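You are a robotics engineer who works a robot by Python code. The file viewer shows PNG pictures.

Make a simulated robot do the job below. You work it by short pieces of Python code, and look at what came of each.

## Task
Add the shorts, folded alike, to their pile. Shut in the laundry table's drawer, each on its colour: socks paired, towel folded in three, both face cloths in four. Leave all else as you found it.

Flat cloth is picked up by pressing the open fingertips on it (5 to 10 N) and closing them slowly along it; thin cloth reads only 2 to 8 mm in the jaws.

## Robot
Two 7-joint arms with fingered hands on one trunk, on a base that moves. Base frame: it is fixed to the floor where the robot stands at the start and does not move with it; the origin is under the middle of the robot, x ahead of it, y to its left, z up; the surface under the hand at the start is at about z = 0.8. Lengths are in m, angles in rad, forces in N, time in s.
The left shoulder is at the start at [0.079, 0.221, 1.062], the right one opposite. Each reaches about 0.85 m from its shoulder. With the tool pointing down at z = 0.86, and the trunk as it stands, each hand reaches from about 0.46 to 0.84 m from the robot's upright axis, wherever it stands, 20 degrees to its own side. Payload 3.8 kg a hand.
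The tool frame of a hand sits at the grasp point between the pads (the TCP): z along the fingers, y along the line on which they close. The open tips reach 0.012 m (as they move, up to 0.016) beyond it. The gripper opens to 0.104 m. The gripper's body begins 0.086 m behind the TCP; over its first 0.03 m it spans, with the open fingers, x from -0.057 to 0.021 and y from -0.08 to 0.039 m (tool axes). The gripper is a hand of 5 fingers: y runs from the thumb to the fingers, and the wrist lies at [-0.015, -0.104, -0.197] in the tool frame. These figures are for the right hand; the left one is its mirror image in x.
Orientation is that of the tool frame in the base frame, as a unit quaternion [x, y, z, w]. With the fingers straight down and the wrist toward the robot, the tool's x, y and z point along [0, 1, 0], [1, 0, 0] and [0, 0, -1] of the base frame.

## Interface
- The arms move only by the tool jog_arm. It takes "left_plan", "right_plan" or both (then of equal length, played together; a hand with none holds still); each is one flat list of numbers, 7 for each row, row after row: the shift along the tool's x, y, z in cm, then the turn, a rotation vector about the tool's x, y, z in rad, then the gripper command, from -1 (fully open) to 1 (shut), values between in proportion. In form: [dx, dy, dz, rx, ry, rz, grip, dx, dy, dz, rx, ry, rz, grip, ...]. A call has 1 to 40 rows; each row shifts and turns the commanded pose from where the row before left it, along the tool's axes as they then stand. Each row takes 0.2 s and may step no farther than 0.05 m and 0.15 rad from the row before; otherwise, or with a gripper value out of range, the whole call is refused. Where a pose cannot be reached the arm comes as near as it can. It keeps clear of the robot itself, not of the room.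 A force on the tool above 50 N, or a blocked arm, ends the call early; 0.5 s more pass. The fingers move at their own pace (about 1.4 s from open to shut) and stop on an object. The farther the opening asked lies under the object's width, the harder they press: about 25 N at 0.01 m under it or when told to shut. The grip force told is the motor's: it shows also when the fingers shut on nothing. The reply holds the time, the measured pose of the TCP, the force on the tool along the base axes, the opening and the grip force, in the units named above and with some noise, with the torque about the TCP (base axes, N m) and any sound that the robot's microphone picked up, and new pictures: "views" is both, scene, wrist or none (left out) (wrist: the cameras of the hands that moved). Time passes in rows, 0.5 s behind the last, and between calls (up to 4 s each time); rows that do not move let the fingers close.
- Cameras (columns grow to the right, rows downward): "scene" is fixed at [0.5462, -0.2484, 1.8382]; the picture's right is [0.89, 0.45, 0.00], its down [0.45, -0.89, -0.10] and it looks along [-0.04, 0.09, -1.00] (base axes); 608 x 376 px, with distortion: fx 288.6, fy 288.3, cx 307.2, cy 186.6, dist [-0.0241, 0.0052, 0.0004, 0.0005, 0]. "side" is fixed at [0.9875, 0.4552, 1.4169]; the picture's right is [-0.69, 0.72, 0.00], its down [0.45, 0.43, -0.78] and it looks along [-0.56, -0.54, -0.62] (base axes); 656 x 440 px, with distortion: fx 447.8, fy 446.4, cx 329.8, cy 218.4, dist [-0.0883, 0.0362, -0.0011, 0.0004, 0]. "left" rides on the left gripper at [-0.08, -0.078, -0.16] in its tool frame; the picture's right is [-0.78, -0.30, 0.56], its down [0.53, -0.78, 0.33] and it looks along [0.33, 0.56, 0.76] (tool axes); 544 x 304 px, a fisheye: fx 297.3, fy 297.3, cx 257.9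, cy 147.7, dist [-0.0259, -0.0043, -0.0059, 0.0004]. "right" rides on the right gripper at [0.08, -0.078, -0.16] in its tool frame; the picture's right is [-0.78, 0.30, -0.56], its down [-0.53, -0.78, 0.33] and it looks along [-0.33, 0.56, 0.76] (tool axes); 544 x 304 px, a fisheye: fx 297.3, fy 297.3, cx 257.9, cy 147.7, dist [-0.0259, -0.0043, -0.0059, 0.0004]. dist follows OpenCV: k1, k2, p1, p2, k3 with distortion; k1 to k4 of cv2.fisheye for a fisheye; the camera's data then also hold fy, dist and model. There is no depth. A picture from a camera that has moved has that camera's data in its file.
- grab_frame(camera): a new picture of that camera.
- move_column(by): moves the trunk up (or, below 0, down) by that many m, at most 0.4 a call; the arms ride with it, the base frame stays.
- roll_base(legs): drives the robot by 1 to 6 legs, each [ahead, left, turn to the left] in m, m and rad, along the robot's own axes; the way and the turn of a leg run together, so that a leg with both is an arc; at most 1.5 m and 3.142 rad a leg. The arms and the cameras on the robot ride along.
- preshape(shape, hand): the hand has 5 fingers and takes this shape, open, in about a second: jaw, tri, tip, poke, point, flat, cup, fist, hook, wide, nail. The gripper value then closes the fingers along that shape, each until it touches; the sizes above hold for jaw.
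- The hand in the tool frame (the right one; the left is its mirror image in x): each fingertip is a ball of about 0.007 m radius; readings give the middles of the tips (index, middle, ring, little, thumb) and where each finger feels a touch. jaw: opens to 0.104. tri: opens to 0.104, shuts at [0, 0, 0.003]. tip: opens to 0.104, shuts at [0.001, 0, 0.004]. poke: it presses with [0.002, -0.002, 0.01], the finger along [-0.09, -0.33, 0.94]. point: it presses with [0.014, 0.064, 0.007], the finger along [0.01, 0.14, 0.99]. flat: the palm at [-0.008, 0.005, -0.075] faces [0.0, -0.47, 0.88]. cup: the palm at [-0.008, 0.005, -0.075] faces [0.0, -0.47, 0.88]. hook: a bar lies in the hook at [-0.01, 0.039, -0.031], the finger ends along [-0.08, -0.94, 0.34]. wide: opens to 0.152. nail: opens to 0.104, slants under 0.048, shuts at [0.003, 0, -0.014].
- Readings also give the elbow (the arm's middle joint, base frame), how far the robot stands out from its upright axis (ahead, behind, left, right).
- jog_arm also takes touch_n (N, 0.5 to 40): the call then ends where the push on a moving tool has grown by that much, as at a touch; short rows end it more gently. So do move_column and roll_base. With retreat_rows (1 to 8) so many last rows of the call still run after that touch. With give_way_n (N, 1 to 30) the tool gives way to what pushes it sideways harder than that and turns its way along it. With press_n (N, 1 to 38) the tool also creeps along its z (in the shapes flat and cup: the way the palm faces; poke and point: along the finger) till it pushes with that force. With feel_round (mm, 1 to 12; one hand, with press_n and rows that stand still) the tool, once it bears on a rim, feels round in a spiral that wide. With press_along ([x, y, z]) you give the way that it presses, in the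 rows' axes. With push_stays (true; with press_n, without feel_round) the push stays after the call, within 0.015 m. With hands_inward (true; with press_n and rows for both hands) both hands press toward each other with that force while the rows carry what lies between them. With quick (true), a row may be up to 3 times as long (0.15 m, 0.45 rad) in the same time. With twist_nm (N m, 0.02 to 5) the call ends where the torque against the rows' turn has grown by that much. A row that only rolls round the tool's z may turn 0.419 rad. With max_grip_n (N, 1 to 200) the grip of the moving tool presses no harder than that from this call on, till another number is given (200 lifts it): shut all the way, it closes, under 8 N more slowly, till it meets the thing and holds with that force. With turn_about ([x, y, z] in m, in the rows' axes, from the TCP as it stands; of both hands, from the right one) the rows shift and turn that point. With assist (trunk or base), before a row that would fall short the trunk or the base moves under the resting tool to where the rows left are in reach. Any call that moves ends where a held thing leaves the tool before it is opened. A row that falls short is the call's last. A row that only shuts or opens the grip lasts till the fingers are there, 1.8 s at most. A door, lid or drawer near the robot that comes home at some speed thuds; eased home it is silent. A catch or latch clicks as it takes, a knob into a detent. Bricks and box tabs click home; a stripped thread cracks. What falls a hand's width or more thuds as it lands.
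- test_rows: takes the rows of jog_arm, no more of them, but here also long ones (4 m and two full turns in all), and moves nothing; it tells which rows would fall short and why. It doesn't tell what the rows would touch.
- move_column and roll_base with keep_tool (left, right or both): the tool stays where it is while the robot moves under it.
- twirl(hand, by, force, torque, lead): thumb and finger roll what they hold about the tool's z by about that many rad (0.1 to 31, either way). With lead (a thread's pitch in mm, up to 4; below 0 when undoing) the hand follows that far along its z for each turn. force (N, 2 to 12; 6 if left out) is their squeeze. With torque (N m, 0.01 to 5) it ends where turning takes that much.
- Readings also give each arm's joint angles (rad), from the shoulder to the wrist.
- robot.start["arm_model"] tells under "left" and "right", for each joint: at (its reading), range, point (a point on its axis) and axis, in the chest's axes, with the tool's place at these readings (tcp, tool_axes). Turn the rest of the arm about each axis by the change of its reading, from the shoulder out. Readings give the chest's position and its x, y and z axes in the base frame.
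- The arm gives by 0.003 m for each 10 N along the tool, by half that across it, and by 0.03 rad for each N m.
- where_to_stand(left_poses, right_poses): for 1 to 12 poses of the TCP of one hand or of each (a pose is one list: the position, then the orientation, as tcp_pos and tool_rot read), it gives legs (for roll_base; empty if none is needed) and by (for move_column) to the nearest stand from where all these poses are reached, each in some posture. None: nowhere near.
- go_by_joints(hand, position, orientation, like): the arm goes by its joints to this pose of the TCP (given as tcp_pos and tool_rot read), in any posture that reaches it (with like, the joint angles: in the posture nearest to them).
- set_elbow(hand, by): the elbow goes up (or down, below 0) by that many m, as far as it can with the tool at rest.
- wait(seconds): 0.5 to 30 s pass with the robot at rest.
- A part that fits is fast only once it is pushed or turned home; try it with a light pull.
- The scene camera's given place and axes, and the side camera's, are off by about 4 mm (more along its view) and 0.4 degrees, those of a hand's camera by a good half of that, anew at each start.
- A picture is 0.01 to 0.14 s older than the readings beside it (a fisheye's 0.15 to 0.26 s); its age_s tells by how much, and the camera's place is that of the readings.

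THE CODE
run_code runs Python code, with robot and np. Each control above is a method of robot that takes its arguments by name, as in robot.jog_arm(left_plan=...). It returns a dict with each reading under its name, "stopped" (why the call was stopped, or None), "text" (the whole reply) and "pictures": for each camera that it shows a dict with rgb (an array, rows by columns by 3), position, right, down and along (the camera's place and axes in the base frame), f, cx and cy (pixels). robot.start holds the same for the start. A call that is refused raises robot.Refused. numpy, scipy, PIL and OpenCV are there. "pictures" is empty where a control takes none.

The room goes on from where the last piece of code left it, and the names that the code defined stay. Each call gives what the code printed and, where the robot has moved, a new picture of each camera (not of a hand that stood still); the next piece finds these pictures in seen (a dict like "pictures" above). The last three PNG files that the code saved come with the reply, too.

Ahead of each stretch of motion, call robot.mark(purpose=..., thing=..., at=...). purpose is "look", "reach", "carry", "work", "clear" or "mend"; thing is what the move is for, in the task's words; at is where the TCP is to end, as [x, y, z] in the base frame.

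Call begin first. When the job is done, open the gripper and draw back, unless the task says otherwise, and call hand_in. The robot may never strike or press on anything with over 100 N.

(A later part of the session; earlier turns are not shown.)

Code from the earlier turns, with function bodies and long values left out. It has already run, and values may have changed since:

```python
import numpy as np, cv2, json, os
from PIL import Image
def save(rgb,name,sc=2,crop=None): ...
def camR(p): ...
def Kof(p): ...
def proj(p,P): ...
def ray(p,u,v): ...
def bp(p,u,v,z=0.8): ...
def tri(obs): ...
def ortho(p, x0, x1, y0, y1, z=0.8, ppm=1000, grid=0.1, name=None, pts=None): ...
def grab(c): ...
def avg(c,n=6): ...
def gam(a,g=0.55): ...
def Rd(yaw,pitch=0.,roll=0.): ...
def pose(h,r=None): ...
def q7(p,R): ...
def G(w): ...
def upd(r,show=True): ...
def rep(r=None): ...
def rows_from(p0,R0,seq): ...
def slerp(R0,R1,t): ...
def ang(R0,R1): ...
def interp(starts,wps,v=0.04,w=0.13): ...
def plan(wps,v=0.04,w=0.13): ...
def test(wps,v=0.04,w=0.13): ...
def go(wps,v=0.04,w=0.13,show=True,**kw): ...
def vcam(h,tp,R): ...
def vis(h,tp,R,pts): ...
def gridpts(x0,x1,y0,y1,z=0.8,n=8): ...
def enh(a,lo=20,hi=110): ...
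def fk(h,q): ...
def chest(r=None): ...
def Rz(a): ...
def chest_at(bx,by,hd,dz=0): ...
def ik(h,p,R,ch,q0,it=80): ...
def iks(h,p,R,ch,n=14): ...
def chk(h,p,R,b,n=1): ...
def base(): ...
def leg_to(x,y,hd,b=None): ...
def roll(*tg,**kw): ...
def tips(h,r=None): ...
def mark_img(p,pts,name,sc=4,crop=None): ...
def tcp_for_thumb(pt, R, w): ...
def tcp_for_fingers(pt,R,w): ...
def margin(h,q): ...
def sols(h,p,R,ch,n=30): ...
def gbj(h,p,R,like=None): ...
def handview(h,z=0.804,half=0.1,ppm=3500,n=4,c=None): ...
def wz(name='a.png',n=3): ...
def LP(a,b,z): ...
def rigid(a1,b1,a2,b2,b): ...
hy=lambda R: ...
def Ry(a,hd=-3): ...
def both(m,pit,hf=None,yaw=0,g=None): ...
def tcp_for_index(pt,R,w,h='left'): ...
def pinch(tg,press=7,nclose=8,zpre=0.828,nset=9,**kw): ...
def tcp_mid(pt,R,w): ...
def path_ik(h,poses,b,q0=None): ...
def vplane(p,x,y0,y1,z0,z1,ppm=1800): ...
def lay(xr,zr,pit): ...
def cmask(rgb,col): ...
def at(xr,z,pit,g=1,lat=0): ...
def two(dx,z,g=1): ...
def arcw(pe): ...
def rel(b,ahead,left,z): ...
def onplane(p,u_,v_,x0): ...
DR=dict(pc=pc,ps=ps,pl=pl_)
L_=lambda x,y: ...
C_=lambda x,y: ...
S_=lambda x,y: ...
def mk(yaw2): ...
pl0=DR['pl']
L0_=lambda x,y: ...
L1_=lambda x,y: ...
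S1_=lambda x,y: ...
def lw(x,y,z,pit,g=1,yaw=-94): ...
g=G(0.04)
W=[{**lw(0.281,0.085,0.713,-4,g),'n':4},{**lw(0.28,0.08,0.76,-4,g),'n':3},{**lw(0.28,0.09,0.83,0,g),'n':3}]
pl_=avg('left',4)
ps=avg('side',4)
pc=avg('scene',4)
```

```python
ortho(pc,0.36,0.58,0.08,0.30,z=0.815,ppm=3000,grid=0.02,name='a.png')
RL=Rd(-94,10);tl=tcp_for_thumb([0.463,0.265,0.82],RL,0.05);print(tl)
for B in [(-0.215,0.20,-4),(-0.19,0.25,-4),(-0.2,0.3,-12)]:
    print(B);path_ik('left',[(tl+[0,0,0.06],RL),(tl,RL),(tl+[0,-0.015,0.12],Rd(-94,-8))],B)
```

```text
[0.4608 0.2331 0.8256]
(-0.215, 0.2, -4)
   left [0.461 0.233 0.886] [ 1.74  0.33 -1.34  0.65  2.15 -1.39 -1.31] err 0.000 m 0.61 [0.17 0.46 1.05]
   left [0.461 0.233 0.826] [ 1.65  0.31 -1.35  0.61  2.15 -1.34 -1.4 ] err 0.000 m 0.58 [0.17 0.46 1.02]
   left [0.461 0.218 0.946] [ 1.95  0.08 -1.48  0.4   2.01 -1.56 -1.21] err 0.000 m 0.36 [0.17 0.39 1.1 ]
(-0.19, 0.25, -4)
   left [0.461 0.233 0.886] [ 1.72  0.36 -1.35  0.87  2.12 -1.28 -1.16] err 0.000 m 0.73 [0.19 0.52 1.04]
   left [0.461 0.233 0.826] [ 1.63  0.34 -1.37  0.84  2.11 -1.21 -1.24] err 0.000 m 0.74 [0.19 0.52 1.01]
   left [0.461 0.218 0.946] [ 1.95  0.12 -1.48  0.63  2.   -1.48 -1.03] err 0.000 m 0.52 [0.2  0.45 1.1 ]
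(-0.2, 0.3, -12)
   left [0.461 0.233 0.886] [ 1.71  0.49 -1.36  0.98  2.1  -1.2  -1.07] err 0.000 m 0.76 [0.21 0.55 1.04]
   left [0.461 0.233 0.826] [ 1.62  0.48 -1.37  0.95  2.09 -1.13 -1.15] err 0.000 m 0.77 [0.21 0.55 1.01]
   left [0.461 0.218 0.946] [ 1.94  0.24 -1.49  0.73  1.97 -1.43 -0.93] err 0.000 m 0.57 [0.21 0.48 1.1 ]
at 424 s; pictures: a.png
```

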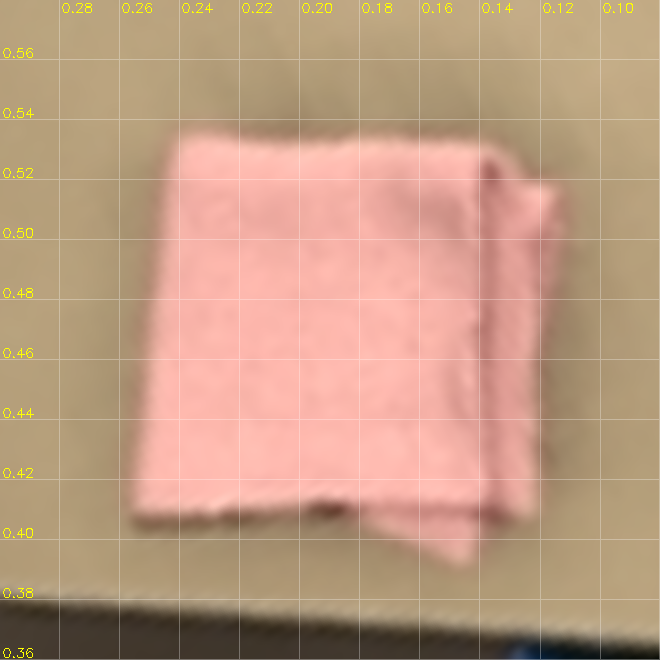

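```python
b=base();hd=np.degrees(b[2])
robot.mark(purpose='reach',thing='folded pink face cloth',at=[0.463,0.233,0.818])
r=go([{'left':(rel(b,0.58,0.14,0.875),Rd(-94,5),G(0.05)),'n':2},{'left':(rel(b,0.66,0.065,0.885),Rd(-94.5,10),G(0.05)),'n':3}])
r=roll((-0.215,0.22,-4.0))
RL=Rd(-95,10);tl=tcp_for_thumb([0.466,0.263,0.82],RL,0.05)
r=go([{'left':(np.array([tl[0],tl[1],0.858]),RL,G(0.05)),'n':2}])
pl_=avg('left',4)
Image.fromarray(gam(ortho(pl_,0.37,0.58,0.09,0.32,z=0.812,ppm=3200,grid=0.02,pts=tips('left')),0.8)).save('a.png');print(tips('left'))
```

```text
t 425.9 stopped: None base [-0.2868, -0.0344, -0.079] chest [-0.2457, -0.0374, 1.0735]
  left [ 0.3781 -0.0243  0.8848] yaw -94.3 z [-0.02 -0.17 -0.98] F [0.0, 0.0, 0.3] w 0.0485 gf 0.1 elb [0.0999, 0.2355, 1.0423]
  right [ 0.2082 -0.3696  0.8988] yaw 5.3 z [ 0.57  0.06 -0.82] F [0.1, -0.2, 0.1] w 0.0358 gf 0.1 elb [-0.2524, -0.5432, 1.1349]
   | left joints allow a turn about the tool's z of: [0.175, -3.142]
t 428.2 stopped: None base [-0.2147, 0.2293, -0.068] chest [-0.1711, 0.2237, 1.0722]
  left [0.4513 0.2466 0.8835] yaw -93.4 z [-0.01 -0.17 -0.99] F [0.5, -0.2, 0.1] w 0.0486 gf 0.1 elb [0.1668, 0.5018, 1.0427]
  right [ 0.2858 -0.101   0.8976] yaw 6.1 z [ 0.57  0.07 -0.82] F [0.1, 0.3, 0.4] w 0.0358 gf 0.0 elb [-0.1725, -0.2835, 1.1374]
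t 429.2 stopped: None base [-0.2148, 0.2288, -0.068] chest [-0.1721, 0.2234, 1.0734]
  left [0.4622 0.2298 0.8586] yaw -94.7 z [-0.02 -0.17 -0.98] F [-0.1, -0.1, -0.7] w 0.0486 gf 0.1 elb [0.1741, 0.4583, 1.0364]
  right [ 0.2854 -0.1015  0.8973] yaw 6.1 z [ 0.57  0.07 -0.82] F [0.5, -0.1, 0.7] w 0.0358 gf 0.2 elb [-0.1743, -0.2833, 1.1342]
   | left joints allow a turn about the tool's z of: [0.0, -2.967]
[[0.4536 0.1985 0.8606]
 [0.4701 0.1959 0.8594]
 [0.4877 0.1947 0.8642]
 [0.502  0.1953 0.877 ]
 [0.4642 0.2619 0.8499]]
at 429 s; pictures: scene, right, left, side, a.png
```

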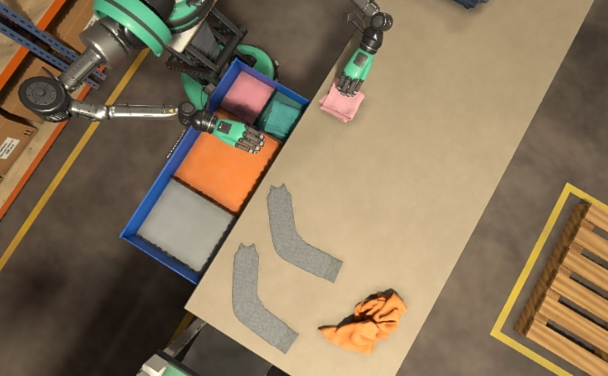

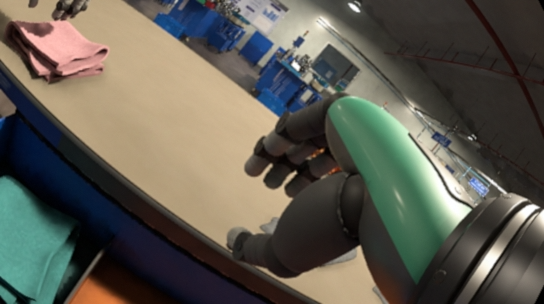

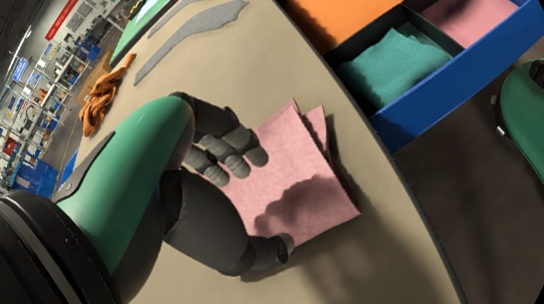

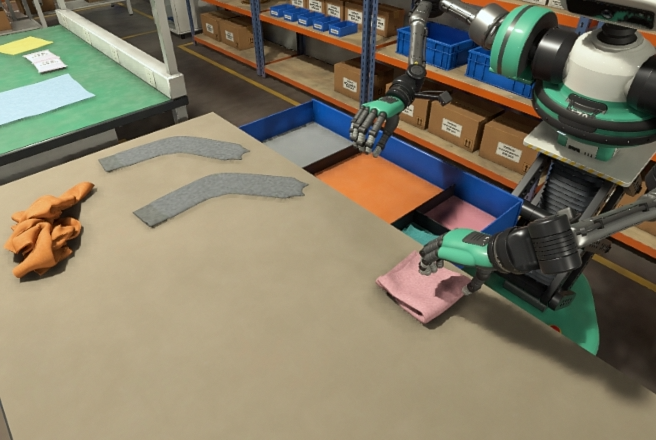

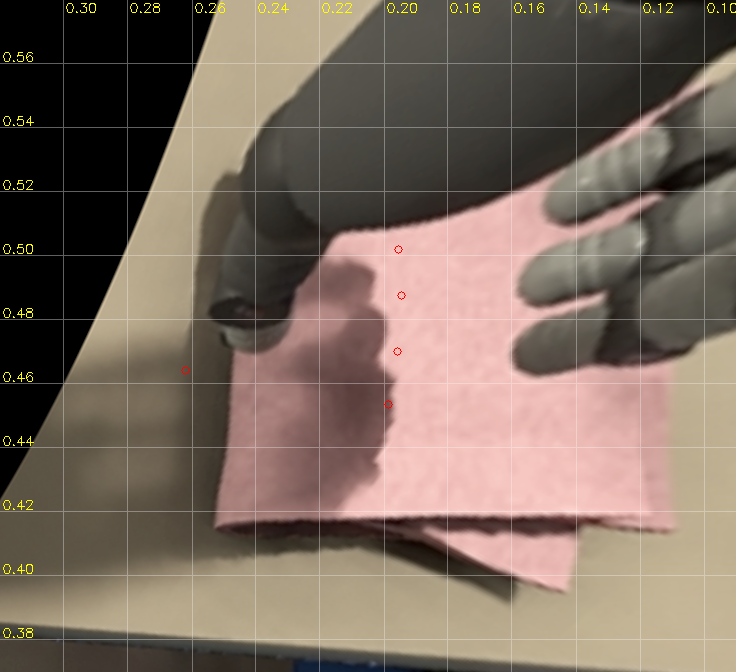

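```python
pl,_=pose('left')
r=go([{'left':(np.array([pl[0]+0.004,pl[1]+0.001,0.84]),RL,G(0.05)),'n':1}],show=False)
r=pinch({'left':((pl[0]+0.004,pl[1]+0.001),RL,0.012)},press=7,nclose=7,zpre=0.825,nset=6,max_grip_n=15)
wz('a.png');ps=avg('side',4);save(gam(ps['rgb'],0.85),'b.png',6,(350,220,520,350));print(tips('left'))
```

```text
pressed {'left': (array([0.4661, 0.2284, 0.8186]), [0.7, 1.3, 5.6], [0.06, -0.01, 0.0])} None
t 434.6 stopped: None base [-0.2148, 0.2288, -0.068] chest [-0.1734, 0.2225, 1.0728]
  left [0.4645 0.2152 0.818 ] yaw -95.3 z [-0.01 -0.19 -0.98] F [1.0, 0.1, 8.0] w 0.0181 gf 15.2 elb [0.1718, 0.4194, 1.0274]
  right [ 0.284  -0.1019  0.8981] yaw 6.2 z [ 0.57  0.07 -0.82] F [0.1, 0.7, -0.4] w 0.0358 gf 0.1 elb [-0.1767, -0.2851, 1.1337]
   | left joints allow a turn about the tool's z of: [0.0, -2.967]
[[0.4577 0.2002 0.818 ]
 [0.4737 0.1979 0.8184]
 [0.4903 0.1986 0.8194]
 [0.5059 0.2002 0.8329]
 [0.4642 0.2249 0.8149]]
at 435 s; pictures: scene, left, side, a.png, b.png
```

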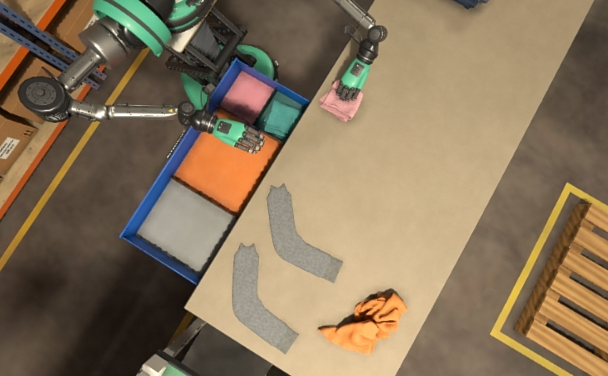

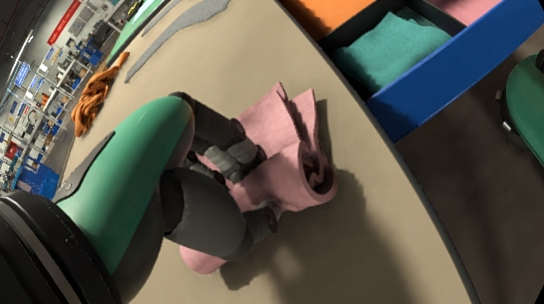

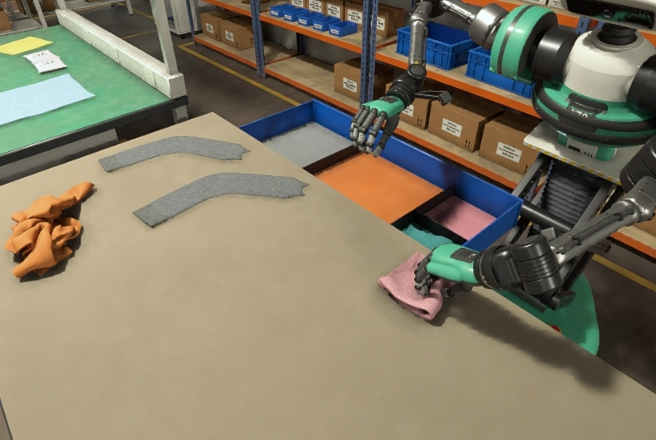

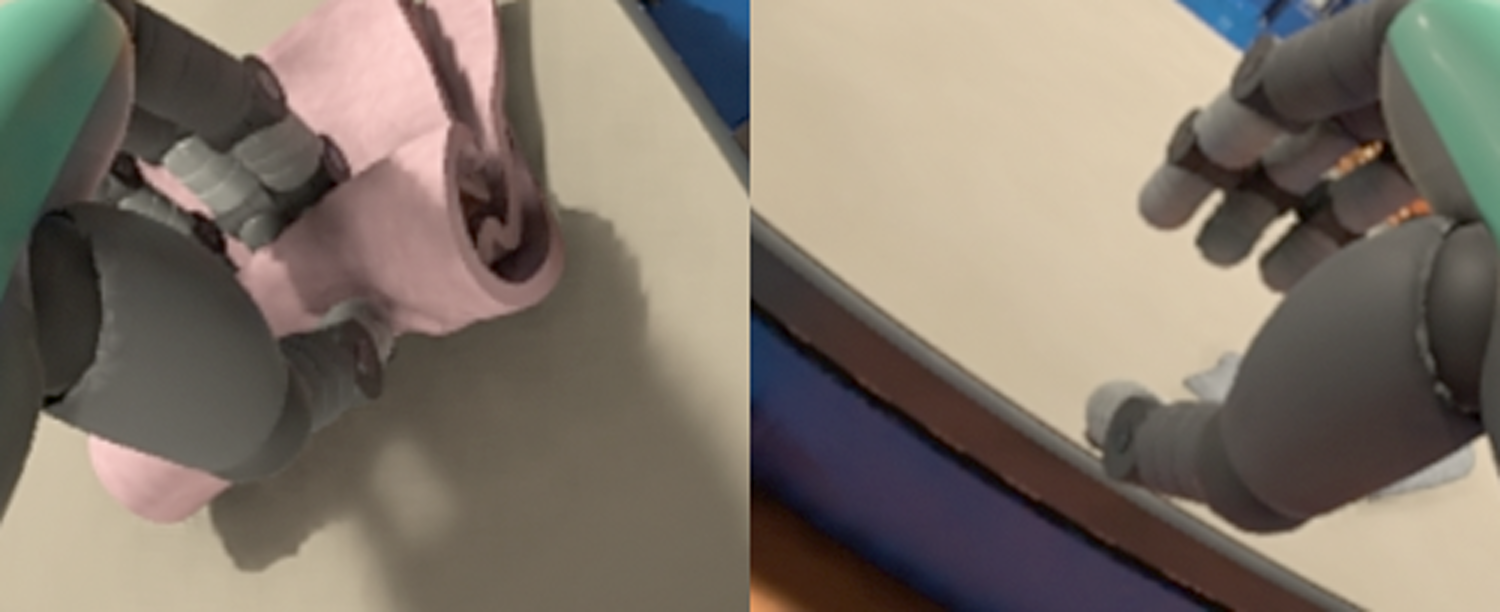

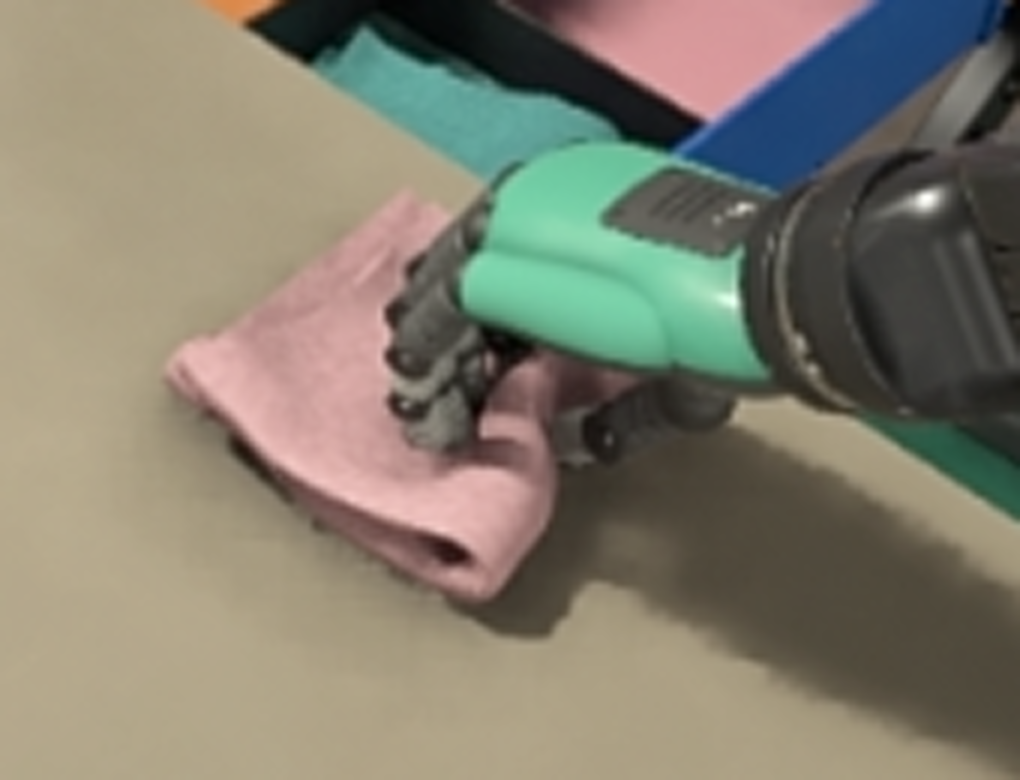

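```python
pl,_=pose('left');b=base()
robot.mark(purpose='carry',thing='folded pink face cloth to the pink compartment',at=[0.10,0.10,0.705])
r=go([{'left':(pl+[-0.001,0.002,0.02],RL,1),'n':2},{'left':(pl+[-0.015,0.015,0.075],Rd(-95,2),1),'n':3},{'left':(rel(b,0.56,0.07,0.935),Rd(-96,-7),1),'n':5}])
r=roll((-0.462,-0.04,-4.0))
pl_=avg('left',4);ps=avg('side',4);pc=avg('scene',4)
save(gam(pl_['rgb'],0.6),'a.png',3,(150,0,544,304));save(gam(ps['rgb'],0.7),'b.png',5,(370,70,560,270))
```

```text
t 437.2 stopped: None base [-0.2148, 0.2288, -0.068] chest [-0.1718, 0.2229, 1.0726]
  left [0.348  0.261  0.9321] yaw -95.9 z [ 0.01  0.13 -0.99] F [-0.7, 0.0, -0.6] w 0.0126 gf 15.4 elb [0.1451, 0.5678, 1.0811]
  right [ 0.2856 -0.1016  0.8979] yaw 6.2 z [ 0.57  0.07 -0.82] F [-0.4, 0.4, 0.2] w 0.0358 gf 0.1 elb [-0.1767, -0.2851, 1.1337]
   | left joints allow a turn about the tool's z of: [1.047, -3.84]
t 440.5 stopped: None base [-0.4557, -0.0378, -0.073] chest [-0.4153, -0.0382, 1.0734]
  left [ 0.1059 -0.0041  0.9329] yaw -96.1 z [ 0.01  0.13 -0.99] F [0.5, 0.2, -0.8] w 0.0128 gf 15.5 elb [-0.0976, 0.3052, 1.082]
  right [ 0.0398 -0.3653  0.8983] yaw 5.8 z [ 0.58  0.07 -0.82] F [0.9, 0.0, -0.3] w 0.0358 gf 0.0 elb [-0.4182, -0.5474, 1.1371]
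at 442 s; pictures: scene, right, left, side, a.png, b.png
```

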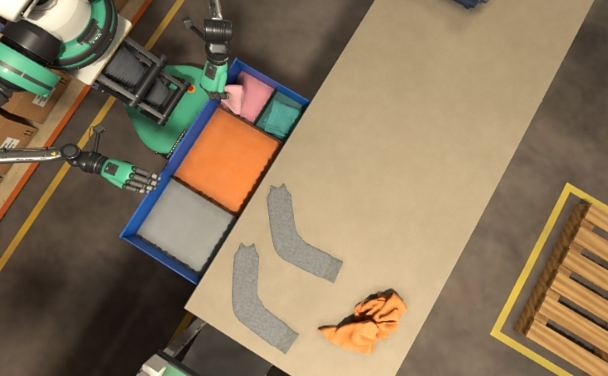

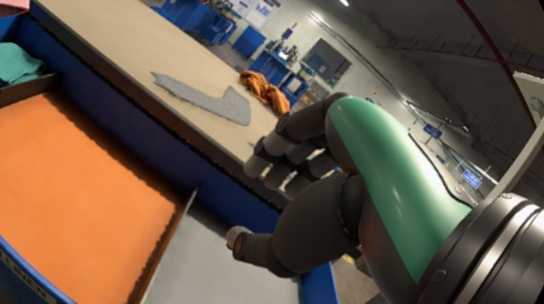

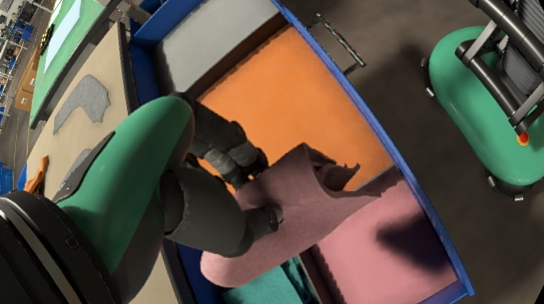

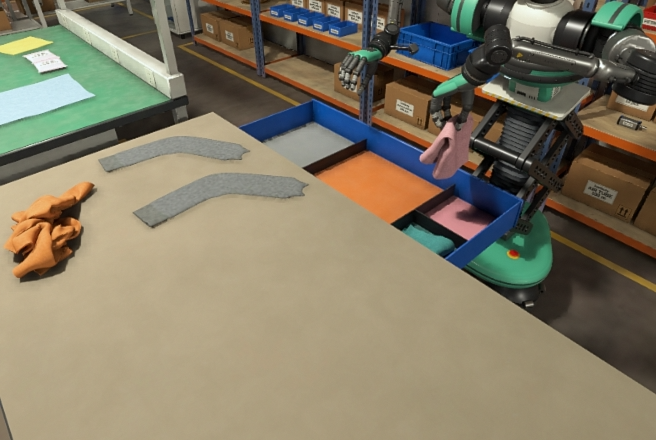

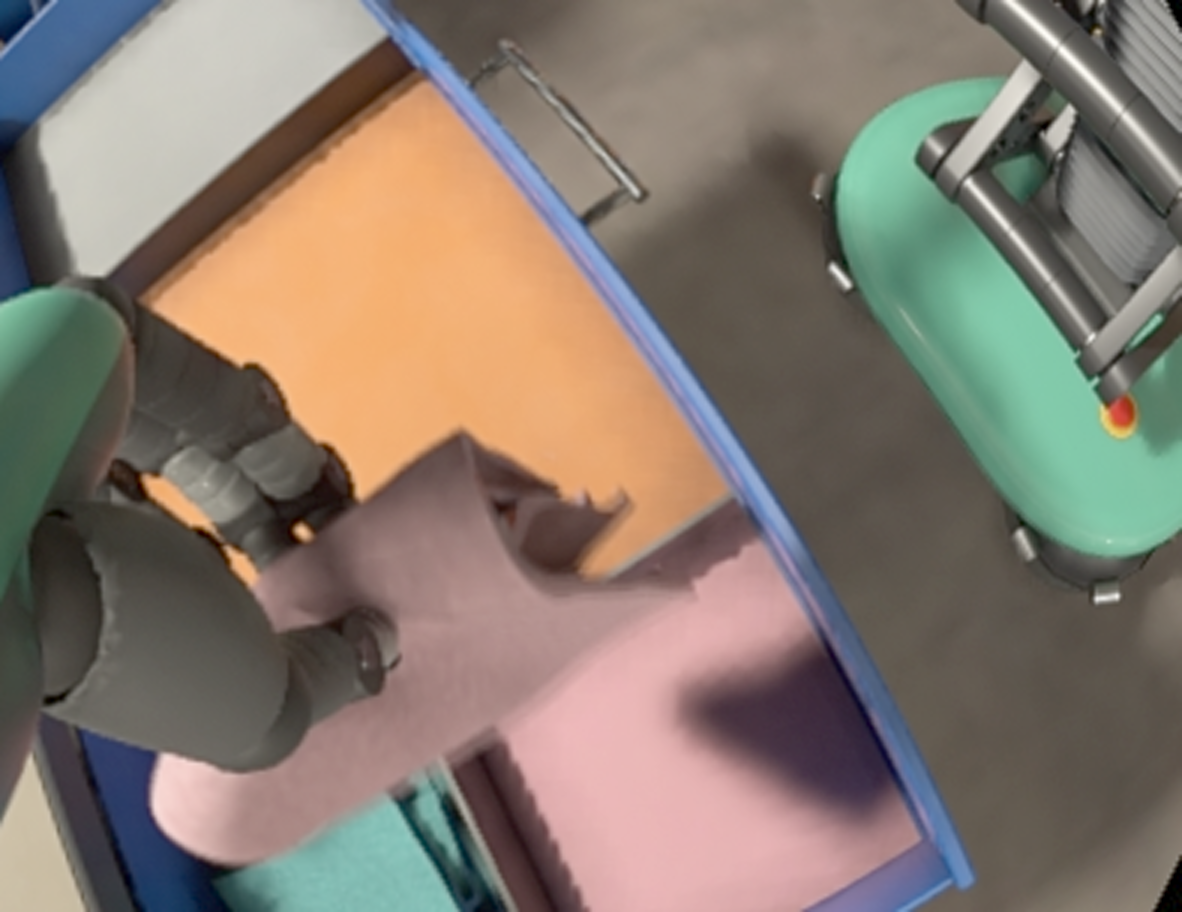

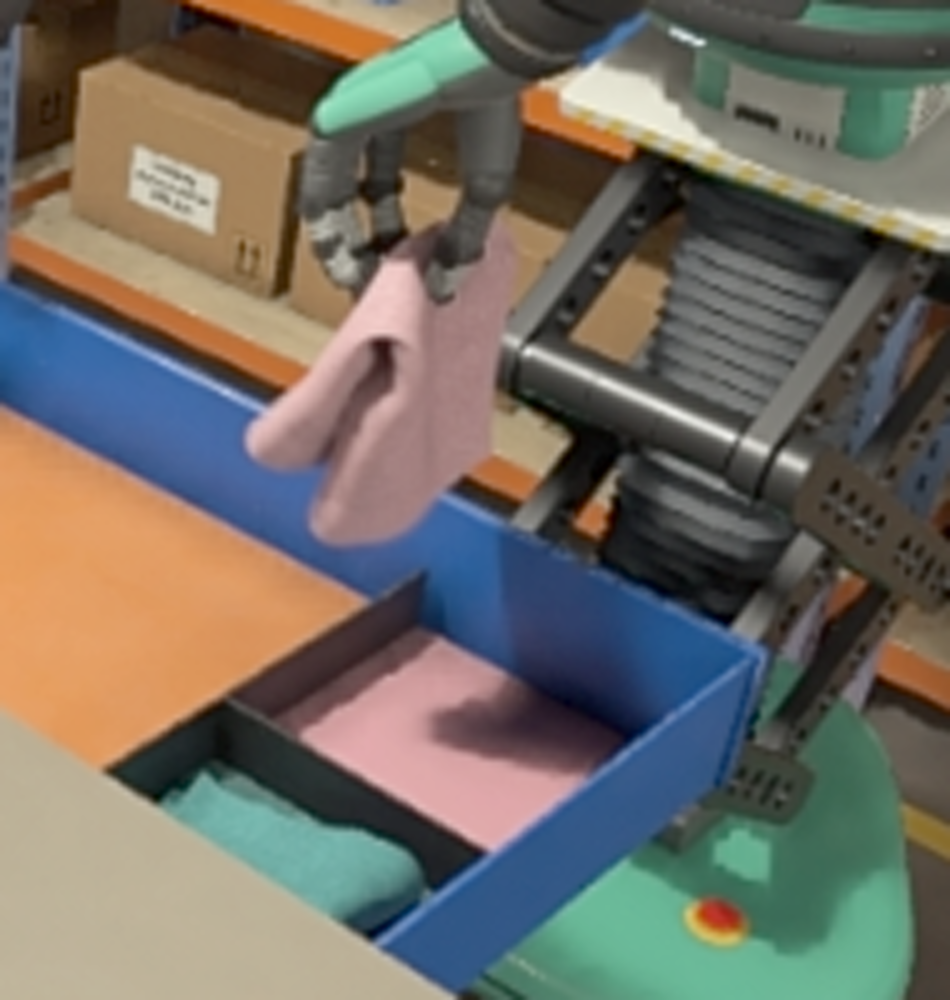

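```python
W=[{**lw(0.101,-0.014,0.825,-8,1,-96),'n':4},{**lw(0.101,-0.005,0.79,-8,1,-96),'n':2},{**lw(0.101,0.03,0.765,-8,1,-98),'n':2},{**lw(0.099,0.068,0.741,-9,1,-101),'n':2},{**lw(0.098,0.092,0.722,-10,1,-103),'n':2}]
r=go(W)
pl_=avg('left',4);ps=avg('side',4);pc=avg('scene',4)
save(gam(pl_['rgb'],0.6),'a.png',3,(150,0,544,304))
Image.fromarray(gam(ortho(pl_,-0.02,0.23,-0.06,0.20,z=0.69,ppm=3000,grid=0.02,pts=tips('left')),0.6)).save('c.png')
```

```text
t 445.1 stopped: None base [-0.4555, -0.0376, -0.073] chest [-0.4166, -0.0371, 1.0736]
  left [0.0976 0.0917 0.7204] yaw -102.8 z [ 0.04  0.17 -0.98] F [0.0, 0.0, 0.9] w 0.0107 gf 15.3 elb [-0.1311, 0.3514, 1.0036]
  right [ 0.0404 -0.3653  0.8984] yaw 5.8 z [ 0.57  0.07 -0.82] F [0.3, -0.9, 0.5] w 0.0358 gf 0.0 elb [-0.4182, -0.5474, 1.1371]
   | left joints allow a turn about the tool's z of: [2.094, -3.665]
at 445 s; pictures: scene, left, side, a.png, c.png
```

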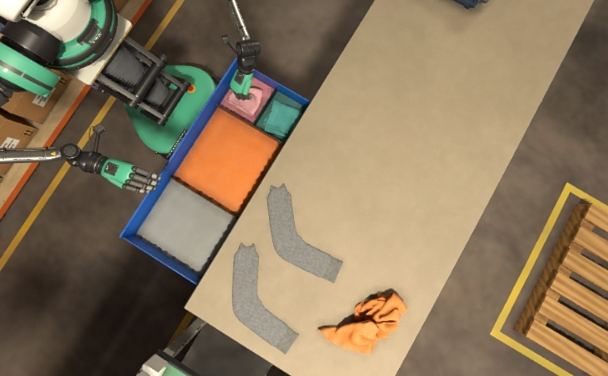

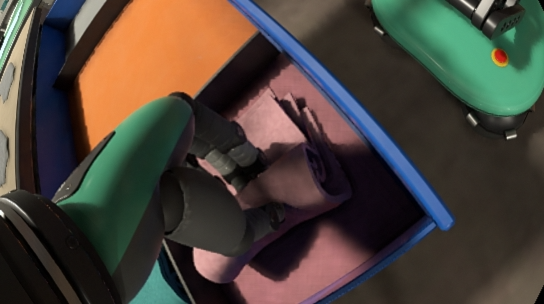

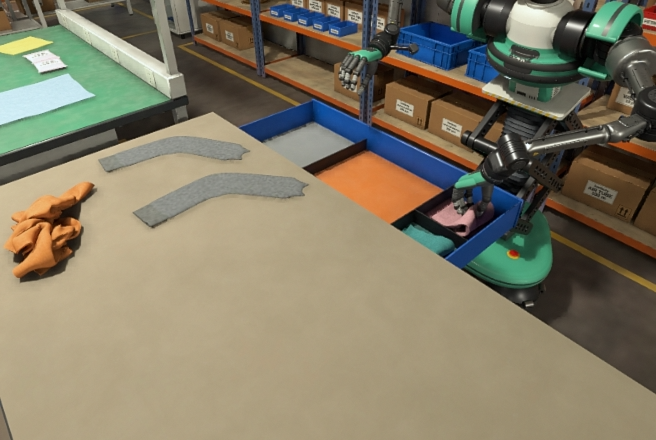

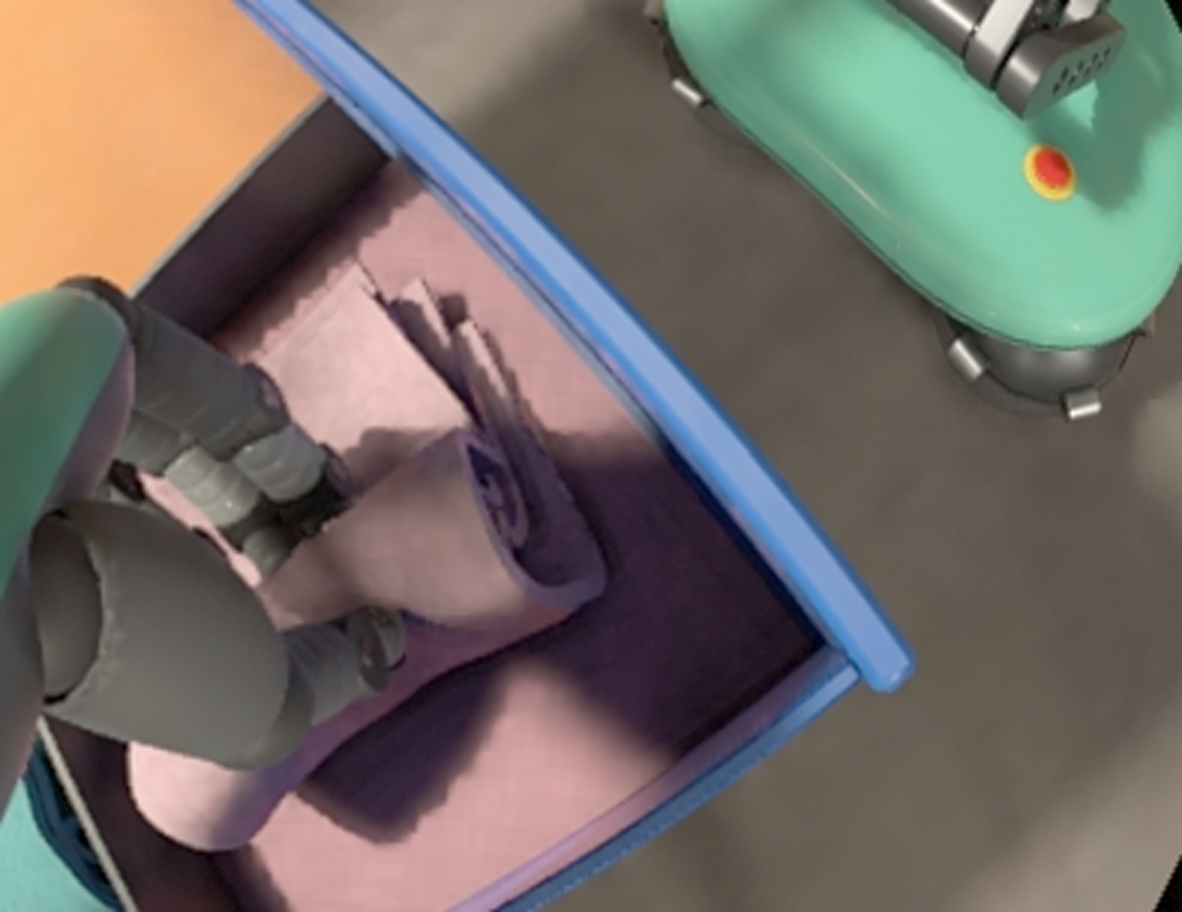

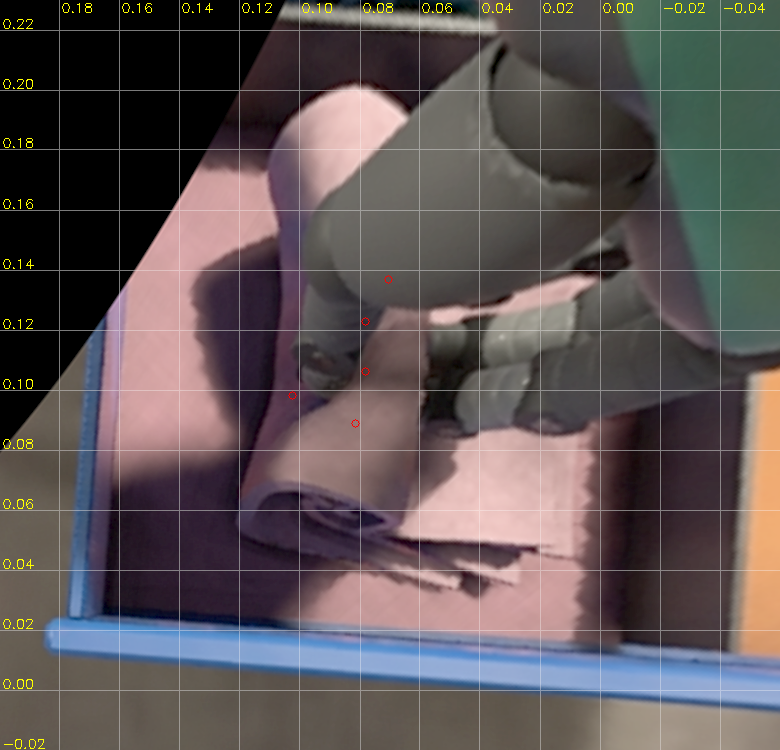

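```python
g=G(0.04)
W=[{**lw(0.097,0.099,0.708,-9,1,-103),'n':2},{**lw(0.096,0.107,0.704,-8,1,-102),'n':1}]
r=go(W,show=True)
robot.mark(purpose='clear',thing='pink face cloth',at=[0.10,0.10,0.84])
W=[{**lw(0.096,0.103,0.712,-5,g,-102),'n':4},{**lw(0.096,0.098,0.76,-4,g,-102),'n':3},{**lw(0.10,0.105,0.83,0,g,-92),'n':3}]
r=go(W)
pl_=avg('left',4);ps=avg('side',4);pc=avg('scene',4)
save(gam(pl_['rgb'],0.7),'a.png',3,(150,0,544,304))
Image.fromarray(np.hstack([gam(ortho(q,-0.02,0.23,-0.06,0.20,z=0.695,ppm=3000,grid=0.02),0.7) for q in (pl_,pc)])).save('c.png')
```

```text
t 446.3 stopped: None base [-0.4555, -0.0376, -0.073] chest [-0.4168, -0.0372, 1.0736]
  left [0.097  0.1074 0.7075] yaw -102.2 z [ 0.03  0.14 -0.99] F [0.2, -0.4, 1.3] w 0.0098 gf 14.6 elb [-0.1368, 0.3554, 0.9934]
  right [ 0.0402 -0.3655  0.8984] yaw 5.8 z [ 0.57  0.07 -0.82] F [-0.1, -0.1, 0.4] w 0.0358 gf 0.0 elb [-0.4182, -0.5474, 1.1371]
   | left joints allow a turn about the tool's z of: [1.92, -3.84]
t 448.7 stopped: None base [-0.4555, -0.0376, -0.073] chest [-0.4151, -0.0376, 1.0729]
  left [0.0982 0.105  0.8266] yaw -91.8 z [ 0. -0. -1.] F [0.0, 0.1, 0.3] w 0.041 gf 0.1 elb [-0.1583, 0.3899, 1.0353]
  right [ 0.0401 -0.3654  0.8985] yaw 5.8 z [ 0.58  0.06 -0.81] F [0.9, 0.2, 0.2] w 0.0358 gf 0.0 elb [-0.42, -0.5449, 1.1361]
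   | left joints allow a turn about the tool's z of: [2.094, -3.665]
at 449 s; pictures: scene, left, side, a.png, c.png
```

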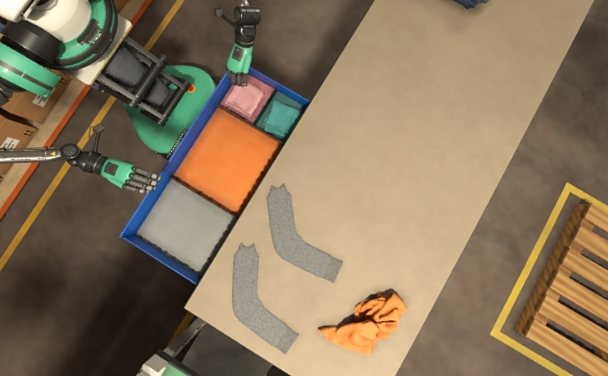

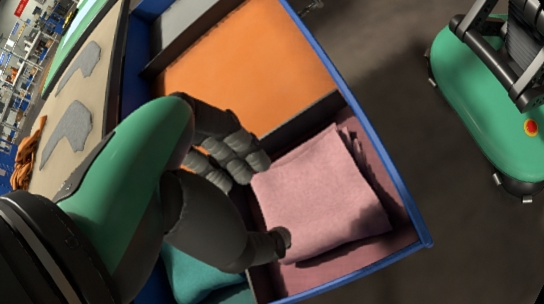

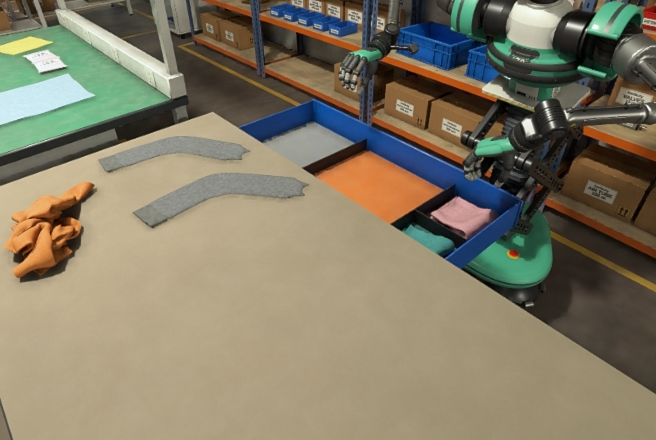

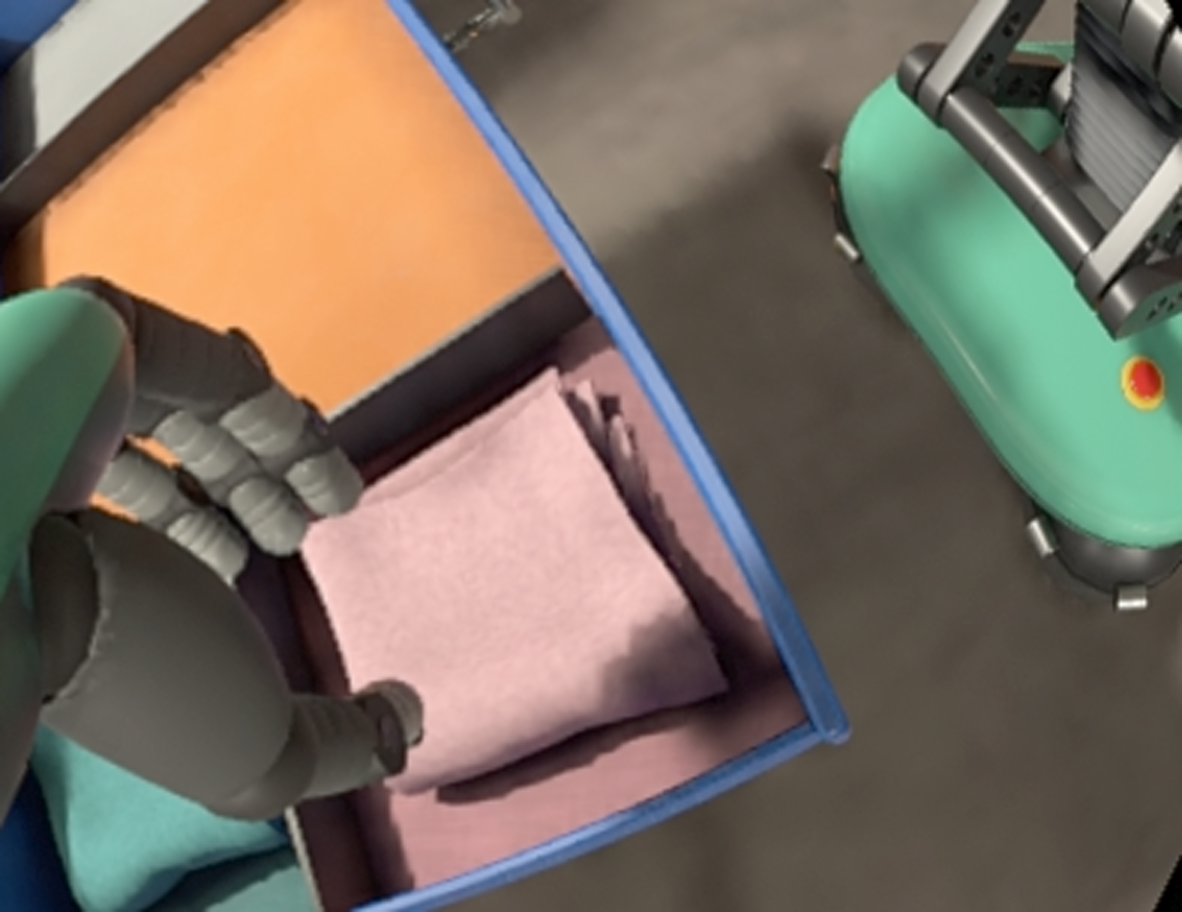

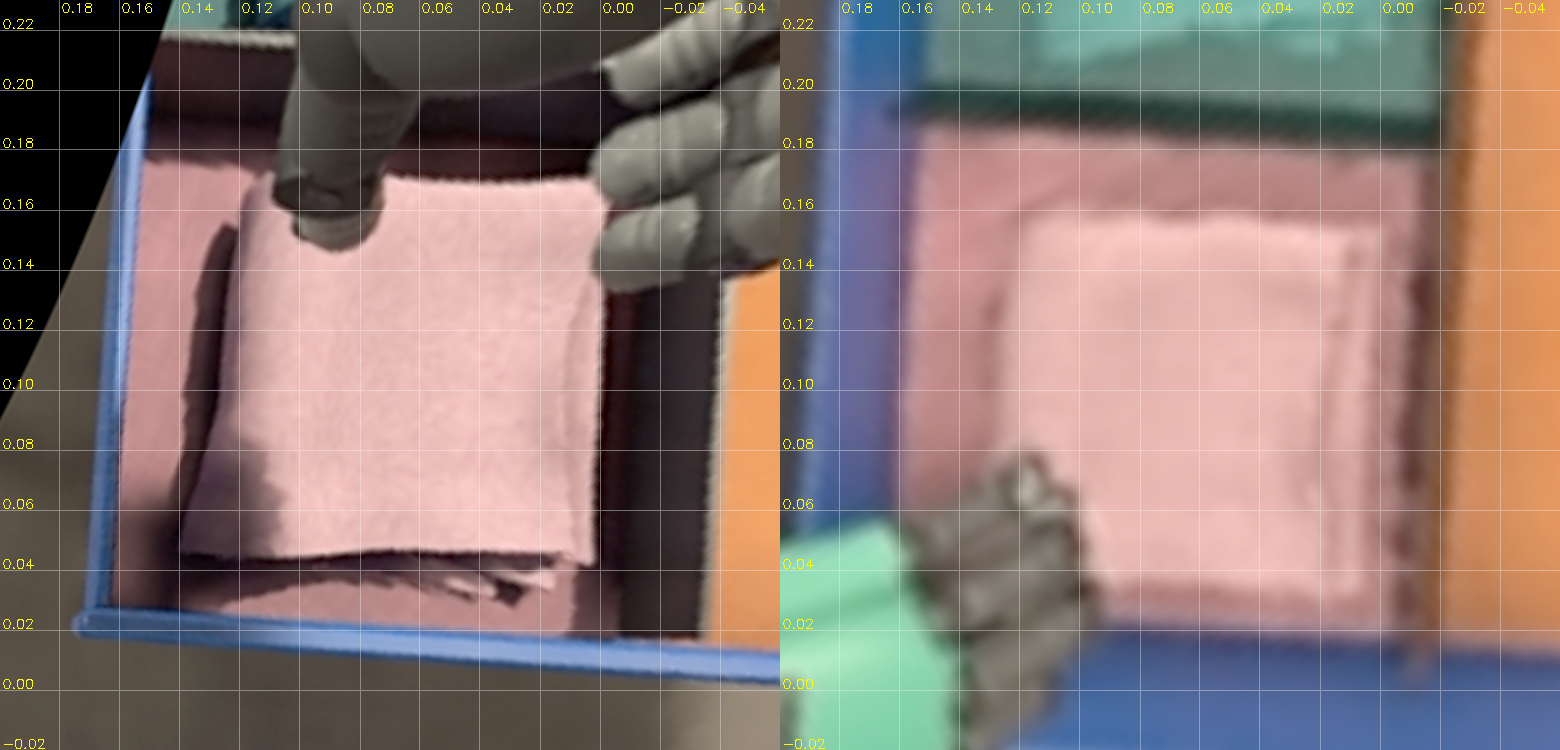

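```python
pc=avg('scene',8);ps=avg('side',8)
a=ortho(pc,0.33,0.80,-0.76,-0.14,z=0.803,ppm=1400,grid=0.05);b_=ortho(ps,0.33,0.80,-0.76,-0.14,z=0.803,ppm=1400,grid=0.05)
Image.fromarray(np.hstack([a,b_])).save('a.png')
im=ortho(pc,0.33,0.80,-0.76,-0.14,z=0.803,ppm=1000,grid=0).astype(float)
m=((im[...,0]-im[...,2])/(im.sum(2)/3+1)<0.25)&(im.sum(2)>270)
m=cv2.morphologyEx(m.astype(np.uint8),cv2.MORPH_OPEN,np.ones((5,5)));m=cv2.morphologyEx(m,cv2.MORPH_CLOSE,np.ones((5,5)))
cs,_=cv2.findContours(m,cv2.RETR_EXTERNAL,cv2.CHAIN_APPROX_NONE);cs=[c for c in cs if cv2.contourArea(c)>15000]
SOCK=[]
for c in cs:
    q=c[:,0,:].astype(float);P=np.stack([0.80-(q[:,1]+.5)/1000,-0.14-(q[:,0]+.5)/1000],1);SOCK.append(P)
    ap=cv2.approxPolyDP(c,5,True)[:,0,:];print(cv2.contourArea(c),np.round(np.stack([0.80-ap[:,1]/1000,-0.14-ap[:,0]/1000],1),3).tolist())
SOCK.sort(key=lambda P:-P[:,1].mean())
for P in SOCK:
    out=[]
    for th in range(-90,91,3):
        Q=P@Rz(th+4)[:2,:2].T;e=np.ptp(Q,axis=0);out.append((round(min(0.357-e[0],0.272-e[1]),3),th,e.round(3)))
    print(sorted(out,key=lambda t:-t[0])[:8])
```

```text
34112.0 [[0.693, -0.699], [0.702, -0.631], [0.548, -0.597], [0.509, -0.564], [0.453, -0.451], [0.426, -0.43], [0.407, -0.443], [0.383, -0.447], [0.383, -0.495], [0.447, -0.63], [0.473, -0.663], [0.495, -0.676], [0.557, -0.689]]
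33867.0 [[0.732, -0.411], [0.728, -0.341], [0.575, -0.336], [0.533, -0.315], [0.452, -0.207], [0.418, -0.19], [0.406, -0.208], [0.385, -0.214], [0.392, -0.263], [0.453, -0.353], [0.502, -0.408], [0.554, -0.423], [0.675, -0.42]]
[(np.float64(0.02), -9, array([0.333, 0.252])), (np.float64(0.016), -6, array([0.341, 0.239])), (np.float64(0.011), 57, array([0.346, 0.256])), (np.float64(0.007), -12, array([0.325, 0.265])), (np.float64(0.007), -3, array([0.35 , 0.231])), (np.float64(0.004), 60, array([0.337, 0.268])), (np.float64(0.003), 54, array([0.354, 0.244])), (np.float64(-0.003), 0, array([0.36 , 0.223]))]
[(np.float64(0.018), 0, array([0.333, 0.254])), (np.float64(0.016), 3, array([0.341, 0.242])), (np.float64(0.01), 66, array([0.347, 0.254])), (np.float64(0.007), 6, array([0.35 , 0.232])), (np.float64(0.006), 69, array([0.338, 0.266])), (np.float64(0.005), -3, array([0.324, 0.267])), (np.float64(0.002), 63, array([0.355, 0.241])), (np.float64(-0.002), 9, array([0.359, 0.225]))]
at 449 s; pictures: a.png
```

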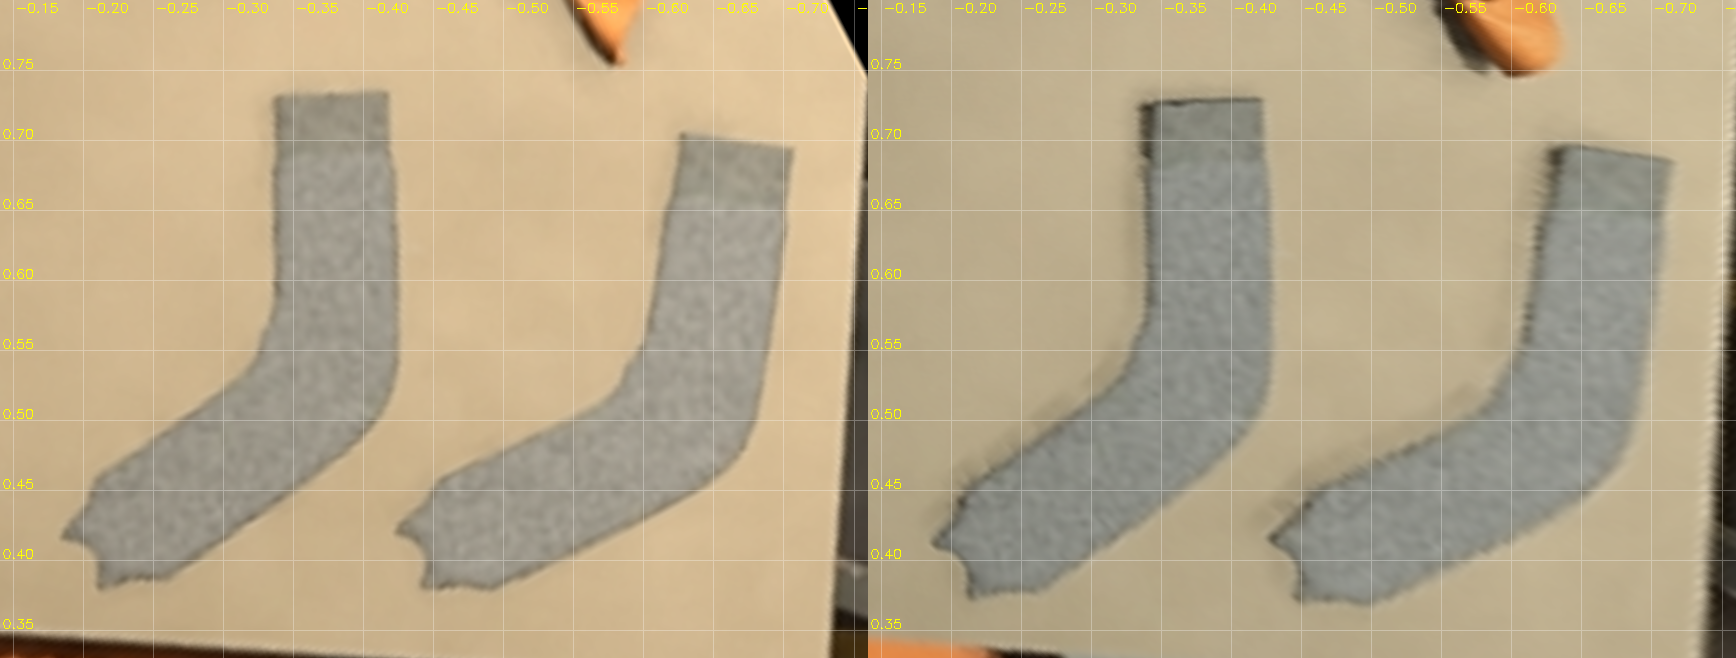

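```python
a=ortho(pc,0.70,1.06,-0.66,-0.26,z=0.82,ppm=2200,grid=0.05)
Image.fromarray(a).save('a.png')
save(ps['rgb'],'b.png',9,(0,170,110,290))
path_ik('right',[(np.array([-0.065,-0.36,0.83]),Rd(0,55)),(np.array([-0.06,-0.36,0.72]),Rd(-4,66)),(np.array([0.05,-0.368,0.72]),Rd(-4,66))],(-0.4555,-0.0376,-4.2))
```

```text
right [-0.065 -0.36   0.83 ] [ 0.74  1.79 -1.56  2.47 -1.33 -1.17  2.43] err 0.006 m 0.04 [-0.43 -0.55  1.09]
   right [-0.06 -0.36  0.72] [ 0.65  1.31 -1.67  2.01 -1.5  -1.53  2.45] err 0.000 m 0.48 [-0.37 -0.54  0.96]
   right [ 0.05  -0.368  0.72 ] [ 0.8   1.17 -1.56  1.81 -1.37 -1.3   2.48] err 0.000 m 0.52 [-0.34 -0.53  0.94]
at 449 s; pictures: a.png, b.png
```

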